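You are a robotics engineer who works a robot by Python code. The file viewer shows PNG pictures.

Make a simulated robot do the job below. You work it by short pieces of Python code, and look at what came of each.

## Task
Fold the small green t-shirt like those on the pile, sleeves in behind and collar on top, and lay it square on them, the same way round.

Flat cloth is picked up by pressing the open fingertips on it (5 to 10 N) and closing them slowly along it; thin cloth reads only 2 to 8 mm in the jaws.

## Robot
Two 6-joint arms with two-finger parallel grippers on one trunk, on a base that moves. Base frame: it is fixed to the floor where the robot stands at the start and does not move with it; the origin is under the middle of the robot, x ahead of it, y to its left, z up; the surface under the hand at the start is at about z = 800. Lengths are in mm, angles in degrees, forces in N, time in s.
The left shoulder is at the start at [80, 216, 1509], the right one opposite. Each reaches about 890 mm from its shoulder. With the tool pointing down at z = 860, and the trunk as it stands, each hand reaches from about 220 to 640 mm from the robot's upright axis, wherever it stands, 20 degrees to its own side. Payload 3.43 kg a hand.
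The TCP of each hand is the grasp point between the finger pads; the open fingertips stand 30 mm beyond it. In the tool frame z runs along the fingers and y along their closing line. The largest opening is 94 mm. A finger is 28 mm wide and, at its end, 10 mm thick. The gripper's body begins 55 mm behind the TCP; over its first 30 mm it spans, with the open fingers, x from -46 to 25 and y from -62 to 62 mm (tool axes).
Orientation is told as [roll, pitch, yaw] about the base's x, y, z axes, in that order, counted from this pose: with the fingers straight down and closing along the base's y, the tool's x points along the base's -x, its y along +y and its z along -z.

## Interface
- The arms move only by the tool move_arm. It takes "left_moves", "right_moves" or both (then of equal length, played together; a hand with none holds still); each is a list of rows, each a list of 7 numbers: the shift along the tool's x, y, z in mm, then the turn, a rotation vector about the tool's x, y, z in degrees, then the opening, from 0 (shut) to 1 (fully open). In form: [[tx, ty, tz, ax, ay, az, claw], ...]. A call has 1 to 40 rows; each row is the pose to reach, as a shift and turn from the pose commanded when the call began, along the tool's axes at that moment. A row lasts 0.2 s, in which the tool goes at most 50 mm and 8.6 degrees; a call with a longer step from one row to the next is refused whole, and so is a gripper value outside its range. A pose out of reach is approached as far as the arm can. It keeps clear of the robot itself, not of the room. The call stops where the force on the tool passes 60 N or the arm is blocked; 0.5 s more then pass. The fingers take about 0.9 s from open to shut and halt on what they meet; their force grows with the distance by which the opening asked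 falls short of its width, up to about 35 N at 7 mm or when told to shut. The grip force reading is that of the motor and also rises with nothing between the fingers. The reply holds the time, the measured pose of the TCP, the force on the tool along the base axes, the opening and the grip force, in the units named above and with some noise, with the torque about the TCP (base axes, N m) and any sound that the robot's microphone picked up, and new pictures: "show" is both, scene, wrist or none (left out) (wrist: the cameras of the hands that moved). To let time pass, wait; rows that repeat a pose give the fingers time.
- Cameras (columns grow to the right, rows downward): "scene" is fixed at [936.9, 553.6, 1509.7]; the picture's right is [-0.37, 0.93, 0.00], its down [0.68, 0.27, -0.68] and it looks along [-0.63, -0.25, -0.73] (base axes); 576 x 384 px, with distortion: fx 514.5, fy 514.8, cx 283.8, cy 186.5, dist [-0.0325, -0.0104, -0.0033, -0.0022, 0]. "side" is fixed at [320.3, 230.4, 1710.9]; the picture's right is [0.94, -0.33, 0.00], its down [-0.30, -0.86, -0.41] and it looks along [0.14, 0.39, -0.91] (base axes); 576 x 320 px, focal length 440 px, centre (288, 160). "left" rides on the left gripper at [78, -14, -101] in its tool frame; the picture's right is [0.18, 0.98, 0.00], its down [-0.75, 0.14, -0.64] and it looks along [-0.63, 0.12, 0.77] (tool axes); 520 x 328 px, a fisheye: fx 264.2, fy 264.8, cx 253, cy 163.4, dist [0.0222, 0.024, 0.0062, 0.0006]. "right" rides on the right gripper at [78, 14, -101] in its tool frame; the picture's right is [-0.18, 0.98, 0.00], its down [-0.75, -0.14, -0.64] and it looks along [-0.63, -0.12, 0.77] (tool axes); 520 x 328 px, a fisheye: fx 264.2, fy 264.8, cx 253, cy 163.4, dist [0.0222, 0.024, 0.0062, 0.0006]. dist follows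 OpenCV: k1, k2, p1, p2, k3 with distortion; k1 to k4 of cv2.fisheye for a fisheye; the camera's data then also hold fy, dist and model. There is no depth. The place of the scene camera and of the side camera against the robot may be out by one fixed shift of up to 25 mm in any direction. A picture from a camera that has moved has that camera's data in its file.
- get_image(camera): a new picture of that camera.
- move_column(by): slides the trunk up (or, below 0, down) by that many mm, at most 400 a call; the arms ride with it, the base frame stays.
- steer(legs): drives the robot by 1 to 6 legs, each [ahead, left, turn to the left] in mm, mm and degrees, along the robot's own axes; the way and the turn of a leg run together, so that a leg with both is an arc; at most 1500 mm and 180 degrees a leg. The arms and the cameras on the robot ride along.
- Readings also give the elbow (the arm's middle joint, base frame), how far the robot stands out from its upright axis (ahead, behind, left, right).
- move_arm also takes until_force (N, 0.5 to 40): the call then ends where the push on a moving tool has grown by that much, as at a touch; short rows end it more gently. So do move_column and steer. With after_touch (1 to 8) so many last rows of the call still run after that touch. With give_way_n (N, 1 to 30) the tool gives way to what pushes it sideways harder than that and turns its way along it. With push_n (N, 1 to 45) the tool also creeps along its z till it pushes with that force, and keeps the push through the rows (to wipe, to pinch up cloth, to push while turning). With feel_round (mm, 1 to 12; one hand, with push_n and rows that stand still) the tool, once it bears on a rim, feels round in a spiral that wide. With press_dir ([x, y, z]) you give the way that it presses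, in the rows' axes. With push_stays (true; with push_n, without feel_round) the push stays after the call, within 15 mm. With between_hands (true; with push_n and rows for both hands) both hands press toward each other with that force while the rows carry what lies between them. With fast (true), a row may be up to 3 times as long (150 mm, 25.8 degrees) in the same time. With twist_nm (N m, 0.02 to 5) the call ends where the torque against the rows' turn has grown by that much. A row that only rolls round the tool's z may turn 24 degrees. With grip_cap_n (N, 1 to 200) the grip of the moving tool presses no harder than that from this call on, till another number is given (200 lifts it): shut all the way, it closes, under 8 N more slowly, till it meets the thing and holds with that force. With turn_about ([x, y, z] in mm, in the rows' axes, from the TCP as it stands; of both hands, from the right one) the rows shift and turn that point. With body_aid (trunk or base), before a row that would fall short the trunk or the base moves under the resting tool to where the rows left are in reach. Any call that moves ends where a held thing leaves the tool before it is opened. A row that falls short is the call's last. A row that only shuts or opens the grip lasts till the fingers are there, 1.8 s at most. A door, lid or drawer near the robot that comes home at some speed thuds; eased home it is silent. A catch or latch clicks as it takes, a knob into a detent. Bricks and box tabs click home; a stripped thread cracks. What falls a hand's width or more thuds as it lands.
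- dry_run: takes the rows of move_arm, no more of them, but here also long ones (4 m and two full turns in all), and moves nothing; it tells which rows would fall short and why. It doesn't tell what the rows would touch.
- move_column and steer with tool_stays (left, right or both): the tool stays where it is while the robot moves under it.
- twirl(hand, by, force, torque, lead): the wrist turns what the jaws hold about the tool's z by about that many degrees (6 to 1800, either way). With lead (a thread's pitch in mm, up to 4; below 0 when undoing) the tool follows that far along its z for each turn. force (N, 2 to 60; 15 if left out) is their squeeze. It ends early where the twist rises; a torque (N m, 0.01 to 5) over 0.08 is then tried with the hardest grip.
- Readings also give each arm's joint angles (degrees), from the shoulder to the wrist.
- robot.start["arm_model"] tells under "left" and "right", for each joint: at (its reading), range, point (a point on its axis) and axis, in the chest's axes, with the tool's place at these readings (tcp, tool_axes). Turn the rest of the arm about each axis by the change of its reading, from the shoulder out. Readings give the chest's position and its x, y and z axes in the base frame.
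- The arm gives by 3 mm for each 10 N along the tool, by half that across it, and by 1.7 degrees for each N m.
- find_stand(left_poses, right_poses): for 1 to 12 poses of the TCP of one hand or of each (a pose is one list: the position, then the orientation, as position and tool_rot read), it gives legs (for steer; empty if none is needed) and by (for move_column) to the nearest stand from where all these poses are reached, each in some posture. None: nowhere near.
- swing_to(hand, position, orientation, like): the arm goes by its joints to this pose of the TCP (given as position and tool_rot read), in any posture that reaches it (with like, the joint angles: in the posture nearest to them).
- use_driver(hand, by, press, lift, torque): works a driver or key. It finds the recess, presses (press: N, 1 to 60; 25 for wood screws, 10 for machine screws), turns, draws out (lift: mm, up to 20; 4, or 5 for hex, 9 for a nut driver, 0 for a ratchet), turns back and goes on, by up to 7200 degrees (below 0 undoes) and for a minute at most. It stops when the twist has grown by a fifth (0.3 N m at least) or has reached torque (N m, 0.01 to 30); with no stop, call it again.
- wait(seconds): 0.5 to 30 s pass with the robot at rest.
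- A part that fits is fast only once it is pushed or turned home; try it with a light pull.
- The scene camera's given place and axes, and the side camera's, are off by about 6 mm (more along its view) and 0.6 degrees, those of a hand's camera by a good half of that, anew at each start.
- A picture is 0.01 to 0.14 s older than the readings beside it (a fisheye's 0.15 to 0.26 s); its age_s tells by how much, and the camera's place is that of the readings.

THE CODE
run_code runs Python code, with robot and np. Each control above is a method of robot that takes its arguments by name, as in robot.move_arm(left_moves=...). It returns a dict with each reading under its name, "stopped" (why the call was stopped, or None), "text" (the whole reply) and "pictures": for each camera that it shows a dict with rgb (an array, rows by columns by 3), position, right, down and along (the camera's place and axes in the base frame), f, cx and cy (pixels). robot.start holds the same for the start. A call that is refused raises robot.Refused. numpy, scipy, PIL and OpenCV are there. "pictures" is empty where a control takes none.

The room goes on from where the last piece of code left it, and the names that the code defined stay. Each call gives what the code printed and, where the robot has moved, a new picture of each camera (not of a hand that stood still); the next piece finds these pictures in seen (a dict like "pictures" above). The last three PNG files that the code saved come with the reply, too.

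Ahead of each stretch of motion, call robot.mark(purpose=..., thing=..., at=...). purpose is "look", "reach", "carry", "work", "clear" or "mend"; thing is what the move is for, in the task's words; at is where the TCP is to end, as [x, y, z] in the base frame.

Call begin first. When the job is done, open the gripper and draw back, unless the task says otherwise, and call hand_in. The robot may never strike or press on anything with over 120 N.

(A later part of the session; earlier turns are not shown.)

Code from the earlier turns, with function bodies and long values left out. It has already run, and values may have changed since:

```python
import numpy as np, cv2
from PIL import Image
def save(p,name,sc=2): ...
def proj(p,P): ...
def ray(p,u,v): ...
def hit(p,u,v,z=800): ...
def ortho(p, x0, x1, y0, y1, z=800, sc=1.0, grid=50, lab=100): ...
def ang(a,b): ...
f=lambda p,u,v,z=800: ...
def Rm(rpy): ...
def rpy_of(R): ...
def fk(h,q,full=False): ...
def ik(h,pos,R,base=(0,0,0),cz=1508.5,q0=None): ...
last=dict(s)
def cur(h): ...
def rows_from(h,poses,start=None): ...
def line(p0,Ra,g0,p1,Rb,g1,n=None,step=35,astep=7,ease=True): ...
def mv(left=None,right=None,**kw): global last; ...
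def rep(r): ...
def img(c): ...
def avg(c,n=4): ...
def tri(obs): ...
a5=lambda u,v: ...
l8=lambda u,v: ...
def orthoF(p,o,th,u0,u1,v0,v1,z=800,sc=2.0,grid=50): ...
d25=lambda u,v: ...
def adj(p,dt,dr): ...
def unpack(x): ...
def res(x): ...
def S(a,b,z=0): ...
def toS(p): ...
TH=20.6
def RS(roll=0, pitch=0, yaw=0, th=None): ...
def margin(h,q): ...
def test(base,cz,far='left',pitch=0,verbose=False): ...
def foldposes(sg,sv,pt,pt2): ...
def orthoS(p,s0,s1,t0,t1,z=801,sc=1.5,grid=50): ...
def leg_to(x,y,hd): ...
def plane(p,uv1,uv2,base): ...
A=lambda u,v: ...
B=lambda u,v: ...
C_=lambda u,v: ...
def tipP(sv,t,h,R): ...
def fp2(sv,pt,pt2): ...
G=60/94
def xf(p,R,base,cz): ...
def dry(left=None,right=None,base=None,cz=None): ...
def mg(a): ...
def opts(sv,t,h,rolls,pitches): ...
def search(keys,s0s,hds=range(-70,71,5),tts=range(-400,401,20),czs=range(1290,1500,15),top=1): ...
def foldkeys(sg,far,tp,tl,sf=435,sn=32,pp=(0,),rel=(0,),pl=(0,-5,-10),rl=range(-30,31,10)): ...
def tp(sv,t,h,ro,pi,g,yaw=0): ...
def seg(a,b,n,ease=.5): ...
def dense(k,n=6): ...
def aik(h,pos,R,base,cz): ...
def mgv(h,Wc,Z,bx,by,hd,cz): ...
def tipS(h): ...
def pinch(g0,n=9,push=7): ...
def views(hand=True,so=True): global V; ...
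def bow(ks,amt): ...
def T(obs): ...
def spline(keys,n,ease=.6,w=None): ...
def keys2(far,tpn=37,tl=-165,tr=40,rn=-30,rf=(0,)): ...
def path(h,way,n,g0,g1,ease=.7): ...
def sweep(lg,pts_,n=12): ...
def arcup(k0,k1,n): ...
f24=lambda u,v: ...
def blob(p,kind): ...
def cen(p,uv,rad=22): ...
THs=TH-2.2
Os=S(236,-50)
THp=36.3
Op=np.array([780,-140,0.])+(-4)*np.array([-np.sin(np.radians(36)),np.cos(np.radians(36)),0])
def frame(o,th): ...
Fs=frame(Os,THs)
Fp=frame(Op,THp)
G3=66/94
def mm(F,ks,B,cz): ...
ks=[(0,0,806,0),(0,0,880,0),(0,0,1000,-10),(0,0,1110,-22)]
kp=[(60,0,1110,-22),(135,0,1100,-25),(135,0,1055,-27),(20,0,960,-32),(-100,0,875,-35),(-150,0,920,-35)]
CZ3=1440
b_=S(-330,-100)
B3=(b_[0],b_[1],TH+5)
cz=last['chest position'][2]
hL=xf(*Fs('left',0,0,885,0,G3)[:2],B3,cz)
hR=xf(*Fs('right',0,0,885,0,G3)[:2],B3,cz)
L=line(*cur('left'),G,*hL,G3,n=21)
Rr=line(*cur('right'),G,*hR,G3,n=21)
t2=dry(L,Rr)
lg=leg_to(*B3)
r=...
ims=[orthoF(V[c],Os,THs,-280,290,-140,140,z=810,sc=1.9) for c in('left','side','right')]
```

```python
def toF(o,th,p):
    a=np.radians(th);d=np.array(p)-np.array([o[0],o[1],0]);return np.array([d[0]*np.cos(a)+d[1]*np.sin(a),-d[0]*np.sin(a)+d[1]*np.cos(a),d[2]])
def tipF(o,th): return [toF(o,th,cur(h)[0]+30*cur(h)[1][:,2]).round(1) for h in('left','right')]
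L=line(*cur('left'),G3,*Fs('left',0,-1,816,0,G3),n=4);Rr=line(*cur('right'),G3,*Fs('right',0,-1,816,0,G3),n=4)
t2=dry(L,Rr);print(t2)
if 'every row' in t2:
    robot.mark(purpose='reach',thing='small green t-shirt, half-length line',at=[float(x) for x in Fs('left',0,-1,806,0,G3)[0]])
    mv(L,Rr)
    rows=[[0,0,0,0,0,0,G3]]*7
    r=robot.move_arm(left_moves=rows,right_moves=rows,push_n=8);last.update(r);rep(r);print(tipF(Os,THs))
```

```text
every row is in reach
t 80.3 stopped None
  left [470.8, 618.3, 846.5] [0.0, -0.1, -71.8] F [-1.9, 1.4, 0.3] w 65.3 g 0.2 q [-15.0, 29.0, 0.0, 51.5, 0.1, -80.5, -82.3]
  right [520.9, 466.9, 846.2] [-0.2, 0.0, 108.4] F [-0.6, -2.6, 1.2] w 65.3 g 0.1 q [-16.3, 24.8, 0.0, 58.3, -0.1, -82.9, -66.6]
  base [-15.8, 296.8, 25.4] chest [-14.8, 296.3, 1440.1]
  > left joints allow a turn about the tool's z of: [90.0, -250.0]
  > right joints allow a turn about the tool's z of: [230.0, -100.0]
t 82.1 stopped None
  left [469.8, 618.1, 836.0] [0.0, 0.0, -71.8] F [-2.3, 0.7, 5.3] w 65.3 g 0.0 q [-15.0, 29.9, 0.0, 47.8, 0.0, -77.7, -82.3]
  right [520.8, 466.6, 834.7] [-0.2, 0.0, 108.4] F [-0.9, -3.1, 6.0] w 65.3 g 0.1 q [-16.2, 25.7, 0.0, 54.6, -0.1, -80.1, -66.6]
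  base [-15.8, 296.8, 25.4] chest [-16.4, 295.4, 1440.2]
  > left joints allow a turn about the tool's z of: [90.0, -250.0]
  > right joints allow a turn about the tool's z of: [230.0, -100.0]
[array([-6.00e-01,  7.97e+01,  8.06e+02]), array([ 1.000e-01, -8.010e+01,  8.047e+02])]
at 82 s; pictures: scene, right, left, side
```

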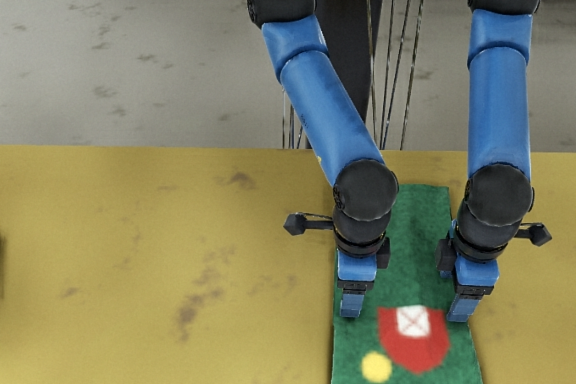

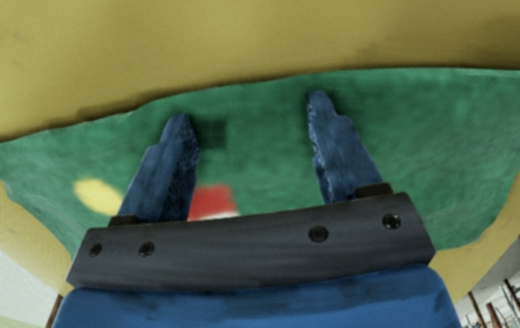

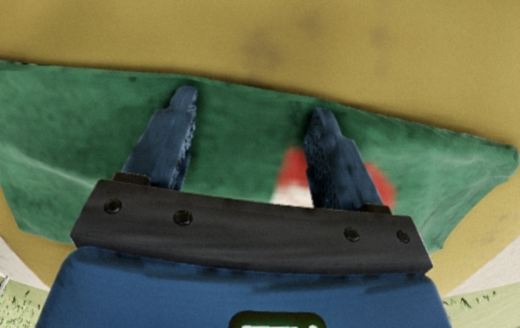

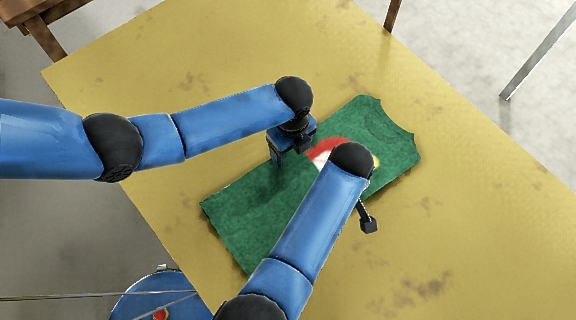

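```python
np.set_printoptions(suppress=True)
robot.mark(purpose='work',thing='small green t-shirt, pinch half-length line',at=[float(x) for x in cur('left')[0]])
pinch(G3,n=7,push=8.5)
views()
def two(name,y0=0,y1=220,x0=0,x1=520,k=2.4,gam=.8):
    im=np.vstack([cv2.resize(V[c]['rgb'][y0:y1,x0:x1],None,fx=k,fy=k,interpolation=cv2.INTER_CUBIC) for c in('left','right')]);Image.fromarray((255*(im/255.)**gam).astype(np.uint8)).save(name)
two('c.png',30,170,130,390,4.5,.65)
```

```text
t 85.4 stopped None
  left [470.6, 617.9, 834.6] [0.3, -0.1, -71.6] F [-1.4, 0.9, 8.2] w 6.9 g 27.9 q [-15.1, 30.2, 0.0, 47.0, 0.0, -76.9, -82.1]
  right [520.9, 466.6, 834.5] [-0.1, -0.3, 108.3] F [-1.5, -1.0, 7.9] w 8.9 g 27.7 q [-16.0, 25.9, 0.0, 54.1, 0.3, -79.9, -66.8]
  base [-15.8, 296.9, 25.4] chest [-17.3, 295.1, 1440.1]
  > left joints allow a turn about the tool's z of: [90.0, -250.0]
  > right joints allow a turn about the tool's z of: [230.0, -100.0]
[239.27248458  29.16482058   4.60045692] [ 233.02630616 -129.9454208     4.50045692]
at 86 s; pictures: scene, right, left, side, c.png
```

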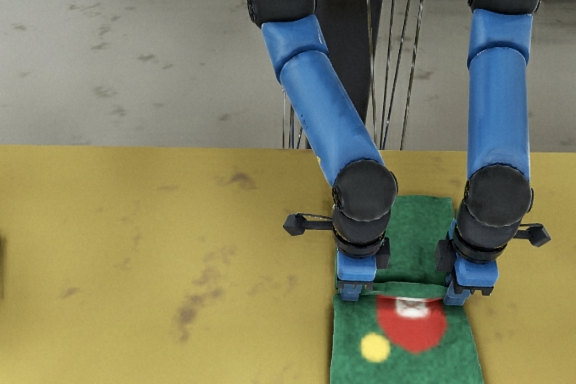

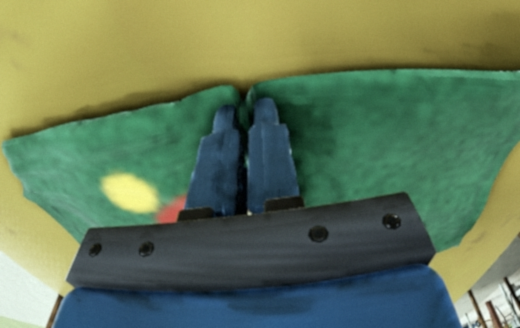

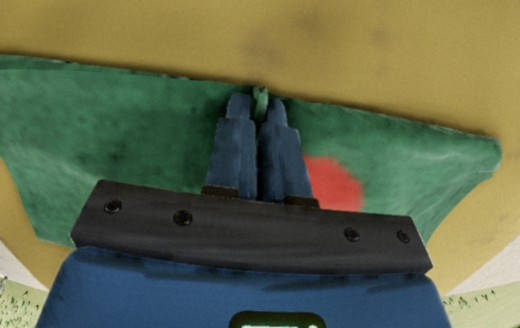

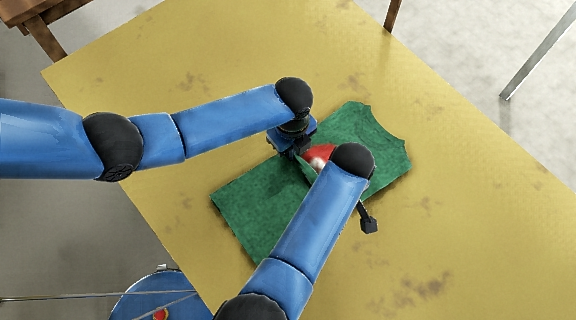

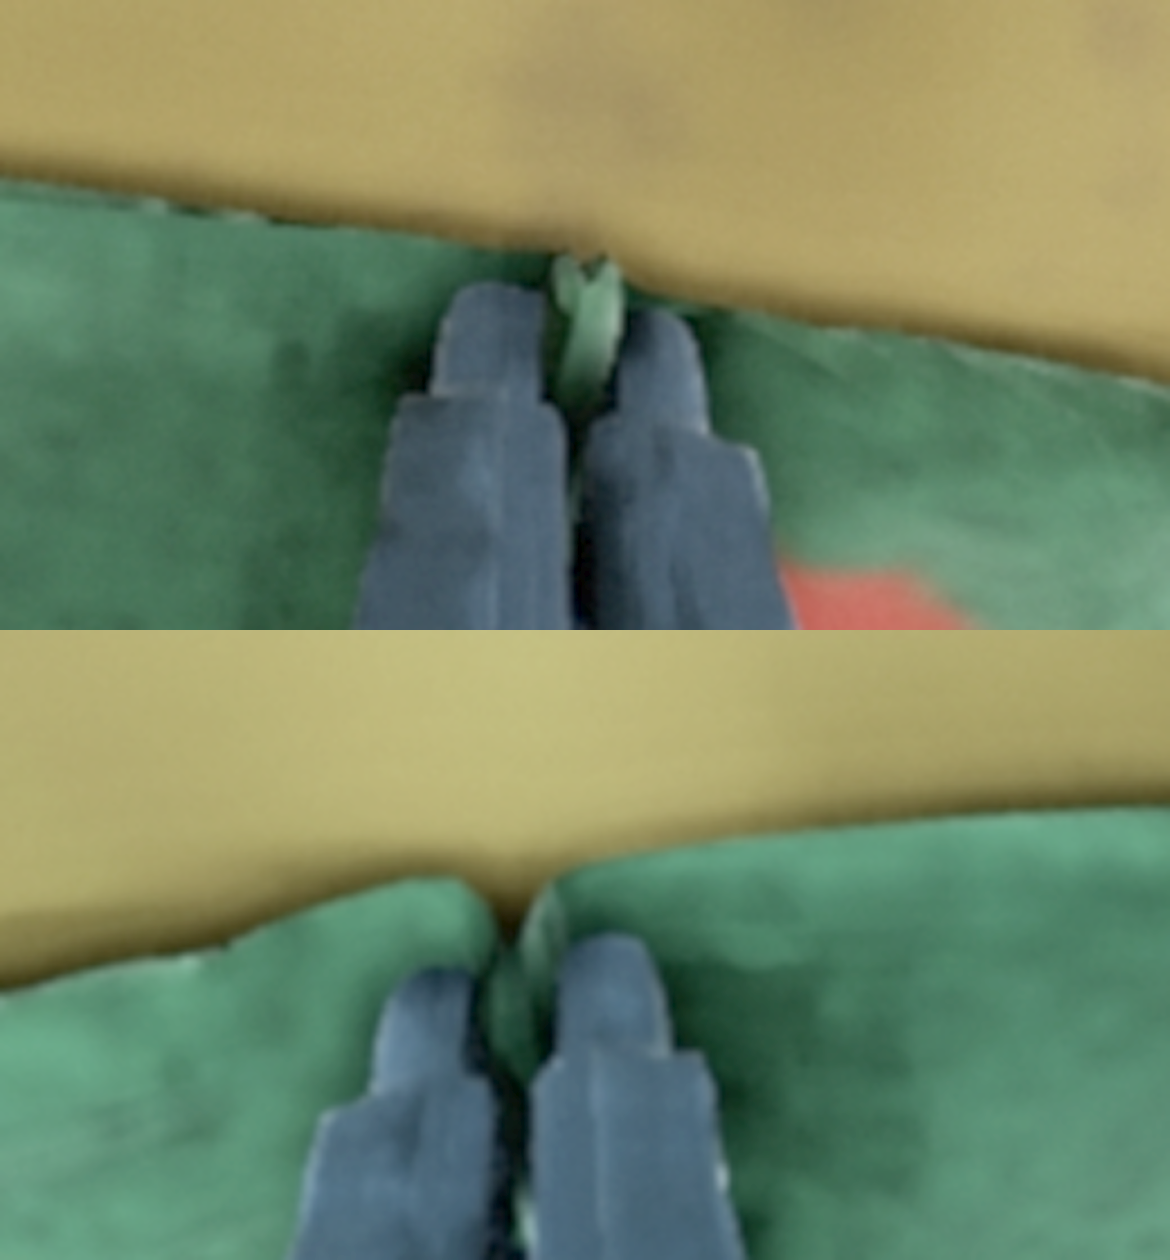

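```python
bb=last['robot x, y, heading'];cz=last['chest position'][2]
ks=spline([(0,0,805,0),(0,0,880,-3),(0,0,1000,-15),(0,0,1100,-28)],22,ease=.8,w=[0,70,175,295])
L=[Fs('left',k[0],-.5,k[2],k[3],0) for k in ks];Rr=[Fs('right',k[0],0,k[2],k[3],0) for k in ks]
t2=dry(L,Rr);print(t2)
if 'every row' in t2:
    robot.mark(purpose='work',thing='small green t-shirt, fold in half',at=[float(x) for x in L[-1][0]])
    mv(L,Rr);print(tipF(Os,THs))
    views()
    save(V['side']['rgb'][20:280,180:460],'a.png',4);save(V['scene']['rgb'][60:384,280:576],'b.png',3.5);two('c.png')
```

```text
every row is in reach
t 90.8 stopped None
  left [458.4, 614.2, 1121.9] [27.6, 0.2, -71.7] F [-0.5, -1.8, -3.3] w 6.9 g 26.9 q [-17.3, 19.2, 0.0, 114.8, -5.1, -106.7, -82.6]
  right [507.4, 463.4, 1121.8] [-27.8, 0.2, 108.3] F [-0.9, -2.7, 1.6] w 8.2 g 25.4 q [-22.7, 18.1, 0.0, 116.5, -14.4, -109.5, -68.0]
  base [-15.8, 296.8, 25.4] chest [-15.0, 296.1, 1440.0]
  > left joints allow a turn about the tool's z of: [90.0, -250.0]
  > right joints allow a turn about the tool's z of: [240.0, -100.0]
[array([   1.2,   79.7, 1095.3]), array([   0.2,  -79. , 1095.3])]
at 91 s; pictures: scene, right, left, side, a.png, b.png, c.png
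```

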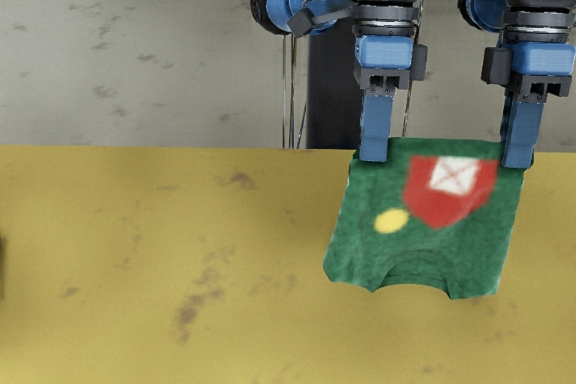

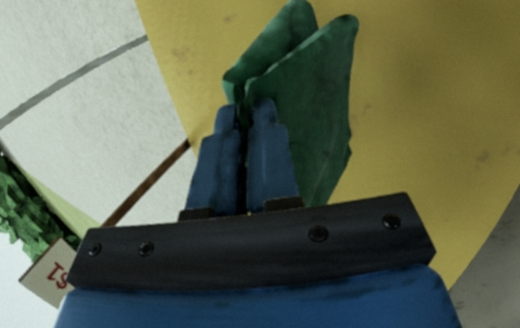

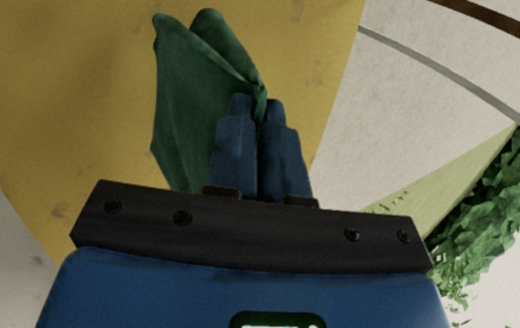

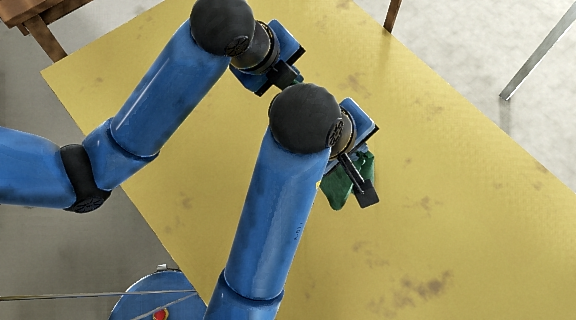

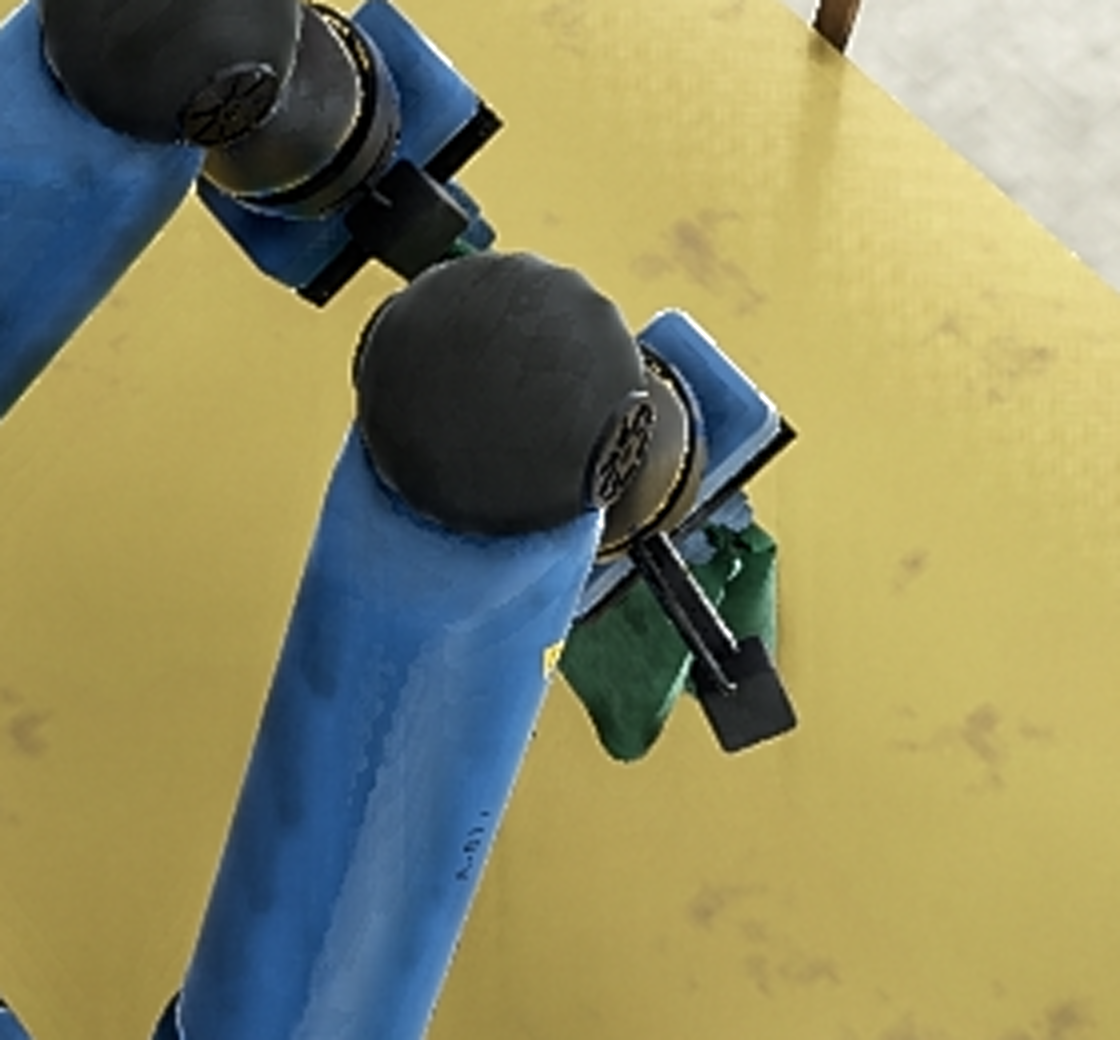

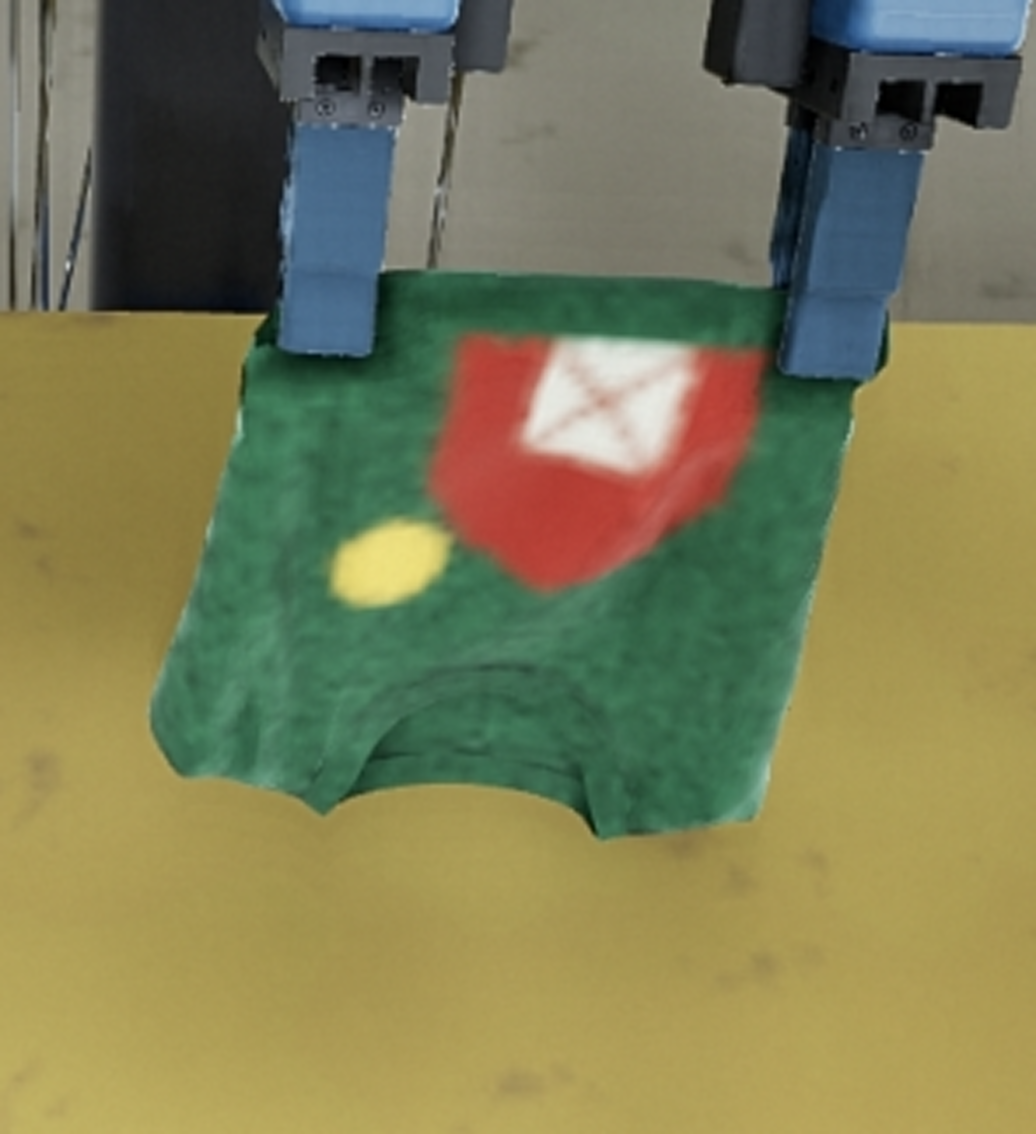

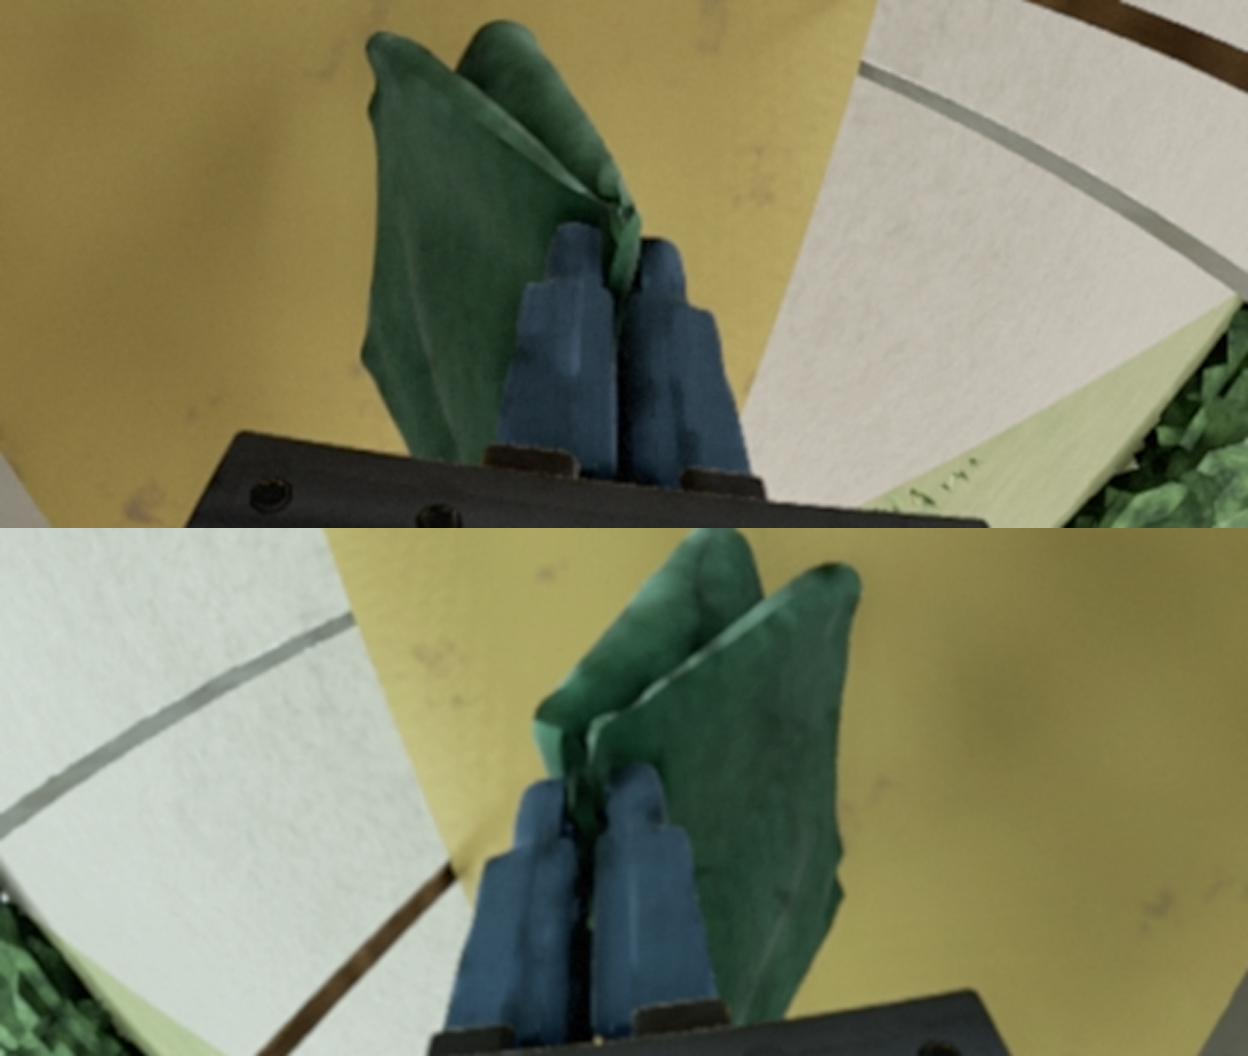

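```python
def TF(obs,o=Os,th=THs):
    x,e=tri(obs);return toF(o,th,x).round(),e
sb=lambda u,v:(280+(u+.5)/3.5-.5,60+(v+.5)/3.5-.5);sa=lambda u,v:(180+(u+.5)/4-.5,20+(v+.5)/4-.5)
print('hemR',TF([(V['right'],*f24(845,575-528)),(V['side'],*sa(628,755))]))
print('hemR by L',TF([(V['right'],*f24(845,575-528)),(V['side'],*sa(628,755))]))
print('shoulderL',TF([(V['left'],*f24(500,28)),(V['scene'],*sb(755,812))]))
print('shoulderR',TF([(V['right'],*f24(718,5)),(V['scene'],*sb(165,745))]))
print('hem mid',TF([(V['left'],*f24(364,355)),(V['right'],*f24(843,893-528))]))
def onplane(p,u,v,y):
    o=toF(Os,THs,p['position']);d=toF(Os,THs,p['position']+ray(p,u,v))-o;return (o+d*(y-o[1])/d[1]).round()
print('hemL',onplane(V['left'],*f24(378,36),101))
print('neck',onplane(V['scene'],*sb(604,838),62),onplane(V['scene'],*sb(324,813),-54))
for uv in((604,838),(324,813)):
    p=V['scene'];o=toF(Os,THs,p['position']);d=toF(Os,THs,p['position']+ray(p,*sb(*uv)))-o
    print([(o+d*(x-o[0])/d[0]).round() for x in(10,25,40)])
```

```text
hemR (array([-20., -93., 865.]), [np.float64(1.0), np.float64(1.0)])
hemR by L (array([-20., -93., 865.]), [np.float64(1.0), np.float64(1.0)])
shoulderL (array([ 41., 109., 893.]), [np.float64(2.5), np.float64(2.5)])
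shoulderR (array([  32., -120.,  904.]), [np.float64(0.6), np.float64(0.6)])
hem mid (array([ -44.,    3., 1005.]), [np.float64(1.5), np.float64(1.5)])
hemL [-20. 101. 888.]
neck [ 36.  62. 857.] [ 41. -54. 873.]
[array([ 10.,  76., 814.]), array([ 25.,  68., 839.]), array([ 40.,  60., 864.])]
[array([ 10., -46., 823.]), array([ 25., -50., 848.]), array([ 40., -54., 872.])]
at 91 s; pictures: none, as the robot has not moved
```

```python
b_=S(-398,-880);B4=(b_[0],b_[1],TH+12)
kp=[(130,0,1125,-30),(138,0,1066,-30),(95,0,1052,-31),(40,0,1015,-33),(-30,0,945,-36),(-94,0,872,-38),(-150,0,930,-35)]
print(mm(Fp,kp,B4,cz))
t1=dry([Fp('left',*k,0) for k in kp],[Fp('right',*k,0) for k in kp],B4,cz);print(t1)
hL=xf(*Fp('left',*kp[0],0)[:2],B4,cz);hR=xf(*Fp('right',*kp[0],0)[:2],B4,cz)
print(toS(hL[0]).round(),toS(hR[0]).round())
L=line(*cur('left'),0,*hL,0,n=14);Rr=line(*cur('right'),0,*hR,0,n=14)
print([round(np.linalg.norm(a[0]-b[0]),1) for a,b in zip(L,Rr)])
t2=dry(L,Rr);print(t2)
if 'every row' in t1 and 'every row' in t2:
    robot.mark(purpose='carry',thing='small green t-shirt to the pile',at=[float(x) for x in Fp('left',*kp[0],0)[0]])
    r=mv(L,Rr);assert r['stopped'] is None
    r=robot.steer(legs=[leg_to(*B4)]);last.update(r);rep(r);print(tipF(Op,THp),toS(list(last['robot x, y, heading'][:2])+[0]),last['robot x, y, heading'][2]-TH)
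```

```text
[12.3, 7.2, 16.4, 26.1, 31.2, 26.2, 22.1]
every row is in reach
[ 440.   -1. 1151.] [ 463. -159. 1151.]
[np.float64(158.5), np.float64(158.4), np.float64(158.4), np.float64(158.4), np.float64(158.4), np.float64(158.4), np.float64(158.5), np.float64(158.7), np.float64(158.9), np.float64(159.1), np.float64(159.3), np.float64(159.6), np.float64(159.8), np.float64(160.0)]
every row is in reach
t 94.7 stopped None
  left [667.9, 659.9, 1151.5] [30.3, 0.0, -61.1] F [-3.2, -0.5, -0.4] w 6.6 g 26.8 q [-17.6, 52.3, 0.0, 59.0, -10.5, -82.8, -70.3]
  right [745.9, 521.5, 1151.9] [-29.9, 0.2, 119.2] F [-0.5, -2.6, 0.7] w 8.2 g 25.2 q [-8.1, 50.2, 0.0, 63.5, -2.4, -83.8, -86.0]
  base [-15.8, 296.8, 25.4] chest [-15.0, 296.0, 1440.0]
  > left joints allow a turn about the tool's z of: [100.0, -240.0]
  > right joints allow a turn about the tool's z of: [250.0, -80.0]
t 99.9 stopped None
  left [828.2, -12.6, 1151.5] [30.2, 0.0, -53.9] F [-0.6, -1.9, -1.7] w 6.6 g 26.5 q [-17.6, 52.5, 0.0, 58.6, -10.7, -82.8, -69.9]
  right [921.6, -141.4, 1151.8] [-29.9, 0.2, 125.9] F [-0.4, -2.5, 0.8] w 8.2 g 25.5 q [-8.1, 50.1, 0.0, 63.5, -2.4, -83.8, -86.0]
  base [192.2, -458.3, 32.3] chest [192.4, -454.2, 1440.0]
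[array([ 129.4,   78.1, 1125.6]), array([ 128.3,  -81.2, 1125.8])] [-400.13342537 -880.21138641    0.        ] 11.699999999999996
at 100 s; pictures: scene, right, left, side
```

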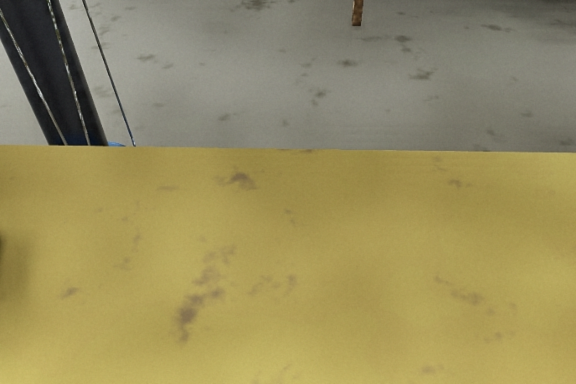

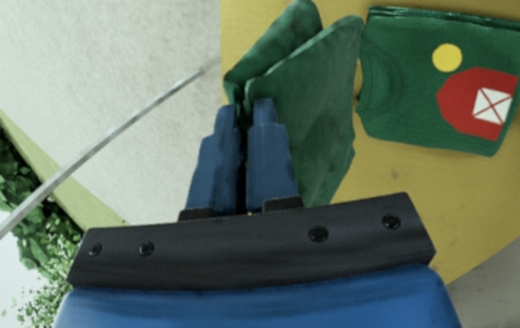

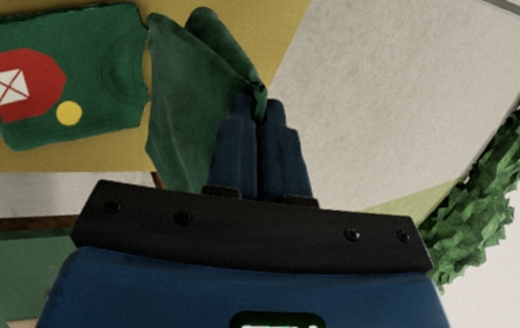

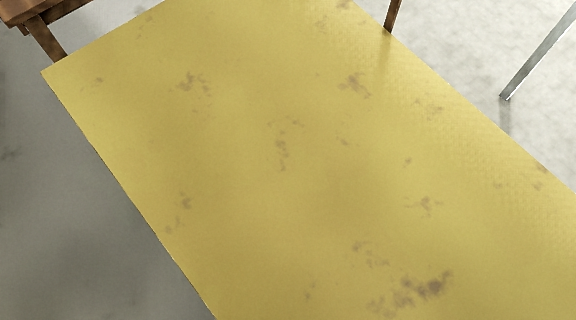

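```python
views();pileV=dict(V)
ims=[orthoF(V[c],Op,THp,-170,200,-150,150,z=852,sc=2.6) for c in('left','right')]
im=np.hstack(ims);Image.fromarray((255*(im/255.)**.75).astype(np.uint8)).save('a.png')
def sunc(p,uv,rad=25):
    im=p['rgb'].astype(float);u,v=int(uv[0]),int(uv[1]);u0,v0=max(u-rad,0),max(v-rad,0);w=im[v0:v+rad,u0:u+rad]
    m=((w[...,0]>100)&(w[...,1]>100)&(w[...,2]<w[...,1]*.75)).astype(np.uint8);n,lab,st,ce=cv2.connectedComponentsWithStats(m)
    k=lab[v-v0,u-u0];return ce[k]+[u0,v0]
a=sunc(V['left'],(69,113));b=sunc(V['right'],(447,58));print(a,b)
print('sun',TF([(V['left'],*a),(V['right'],*b)],Op,THp),TF([(V['left'],*a),(V['right'],*b),a5(497,421)],Op,THp))
im=np.hstack([cv2.resize(V['left']['rgb'][0:180,0:200],None,fx=4.5,fy=4.5,interpolation=cv2.INTER_CUBIC),cv2.resize(V['right']['rgb'][0:180,320:520],None,fx=4.5,fy=4.5,interpolation=cv2.INTER_CUBIC)])
Image.fromarray((255*(im/255.)**.7).astype(np.uint8)).save('b.png')
```

```text
[ 68.52208835 112.31726908] [446.61961367  57.59138187]
sun (array([ -7., -45., 853.]), [np.float64(0.0), np.float64(0.0)]) (array([ -7., -46., 854.]), [np.float64(1.4), np.float64(0.8), np.float64(2.1)])
at 100 s; pictures: a.png, b.png
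```

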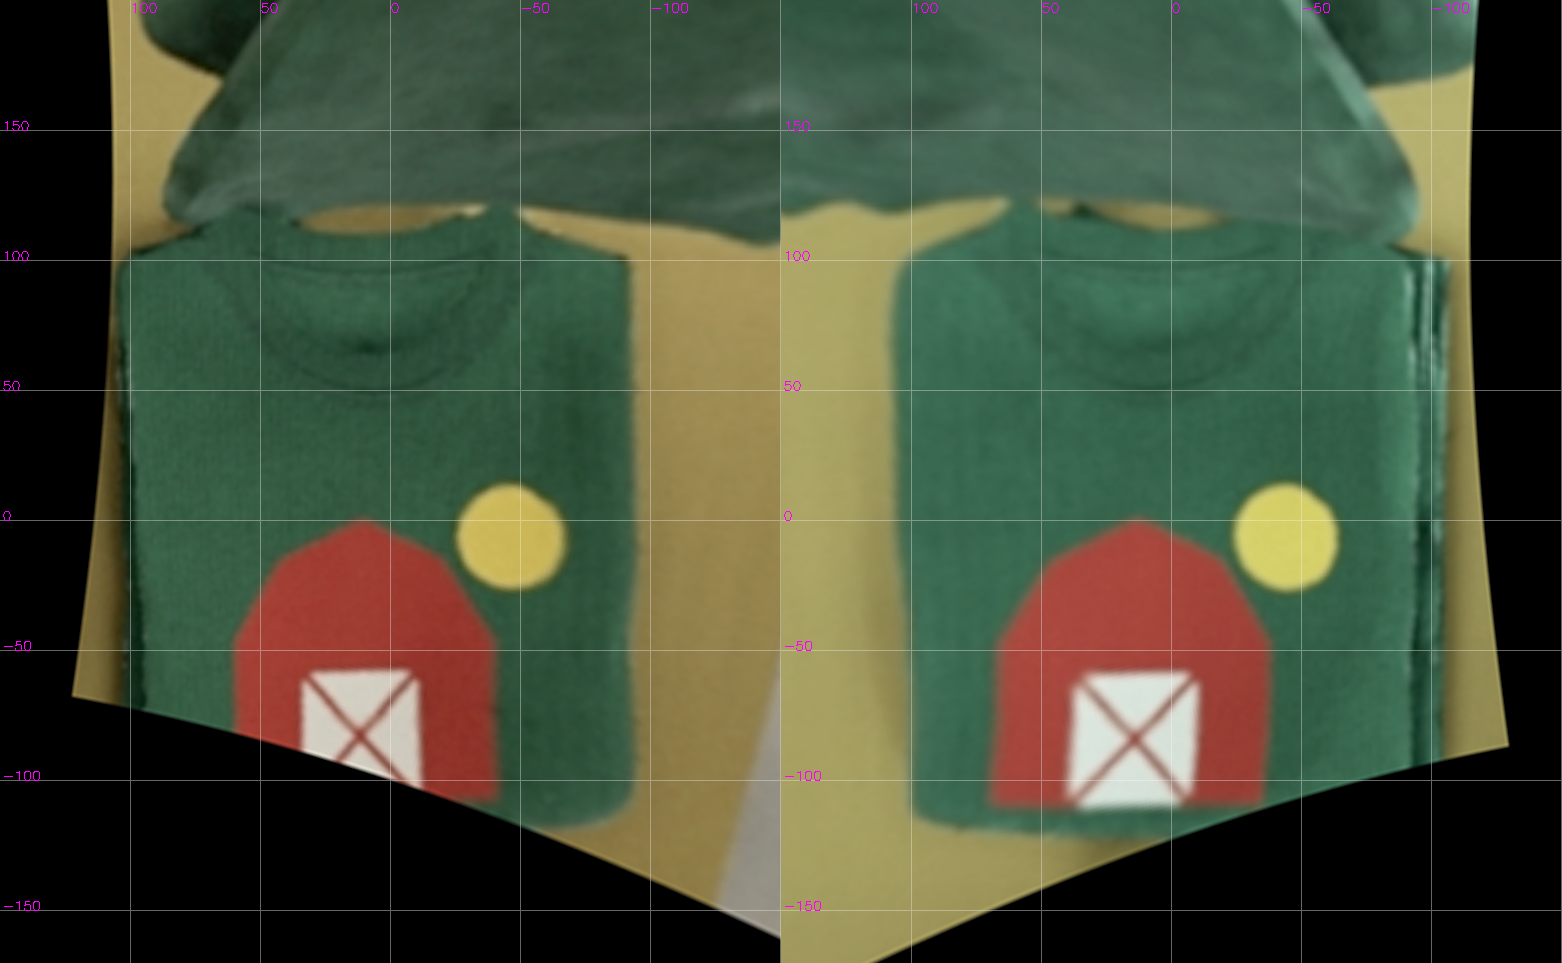

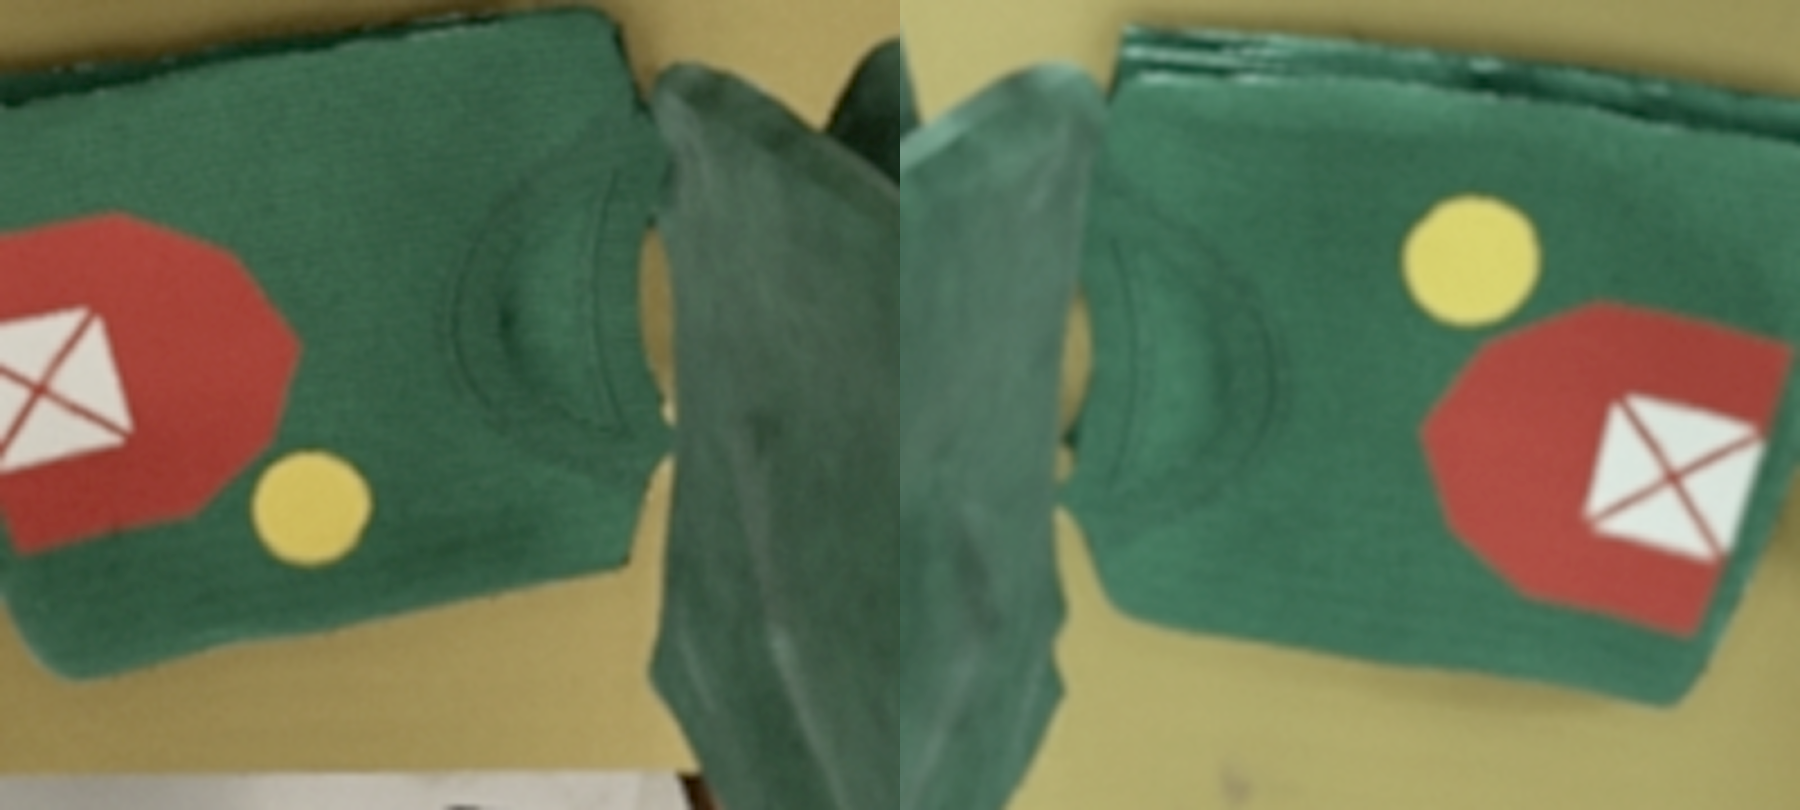

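```python
lb=lambda u,v:(V['left'],(u+.5)/4.5-.5,(v+.5)/4.5-.5);rb=lambda u,v:(V['right'],320+(u-900+.5)/4.5-.5,(v+.5)/4.5-.5)
print('hemL',TF([lb(660,85),rb(1063,690)],Op,THp),'hemR',TF([lb(650,672),rb(1100,90)],Op,THp))
print('door',TF([lb(40,390),rb(1676,478)],Op,THp),'apex',TF([lb(302,347),rb(1421,432)],Op,THp),'neck low',TF([lb(452,322),rb(1278,372)],Op,THp),'neck back',TF([lb(640,292),rb(1092,355)],Op,THp))
```

```text
hemL (array([105.,  93., 918.]), [np.float64(0.2), np.float64(0.2)]) hemR (array([ 99., -98., 909.]), [np.float64(0.6), np.float64(0.6)])
door (array([-83.,  12., 855.]), [np.float64(1.3), np.float64(1.3)]) apex (array([  1.,  12., 857.]), [np.float64(0.4), np.float64(0.4)]) neck low (array([ 49.,   6., 839.]), [np.float64(0.1), np.float64(0.1)]) neck back (array([113.,   8., 838.]), [np.float64(0.6), np.float64(0.6)])
at 100 s; pictures: none, as the robot has not moved
```

```python
bb=last['robot x, y, heading'];cz=last['chest position'][2]
keys=[(129,-1.5,1125.6,-30),(139,2,1080,-30),(133,3,1056,-30),(96,3,1040,-31),(40,3,1003,-33),(-28,3,941,-36),(-64,3,903,-37),(-84,3,880,-38)]
ks=spline(keys,28,ease=.5,w=[0,50,85,135,205,295,350,385])
L=[Fp('left',*k,0,half=79.7) for k in ks];Rr=[Fp('right',*k,0,half=79.7) for k in ks]
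t2=dry(L,Rr);print(t2)
def showp(name='a.png',z=872):
    im=np.hstack([orthoF(V[c],Op,THp,-190,200,-150,150,z=z,sc=2.6) for c in('left','right')]);Image.fromarray((255*(im/255.)**.75).astype(np.uint8)).save(name)
if 'every row' in t2:
    robot.mark(purpose='carry',thing='small green t-shirt onto the pile',at=[float(x) for x in L[-1][0]])
    mv(L,Rr);print(tipF(Op,THp))
    views();showp(z=862);two('c.png',0,240,gam=.7)
```

```text
every row is in reach
t 106.3 stopped None
  left [651.3, -137.8, 903.9] [38.0, -0.1, -53.6] F [2.1, 0.5, 0.0] w 6.6 g 27.0 q [-29.7, 7.8, 0.0, 85.2, -22.8, -61.9, -50.9]
  right [745.4, -266.5, 903.5] [-38.2, -0.3, 126.2] F [-0.2, -1.9, 1.8] w 8.2 g 24.8 q [-11.1, 2.0, 0.0, 92.0, -5.0, -56.1, -81.4]
  base [192.3, -458.4, 32.3] chest [192.5, -455.6, 1440.1]
  > left joints allow a turn about the tool's z of: [120.0, -220.0]
  > right joints allow a turn about the tool's z of: [250.0, -90.0]
[array([-83.9,  82. , 880.3]), array([-84.2, -77.4, 879.9])]
at 107 s; pictures: scene, right, left, side, a.png, c.png
```

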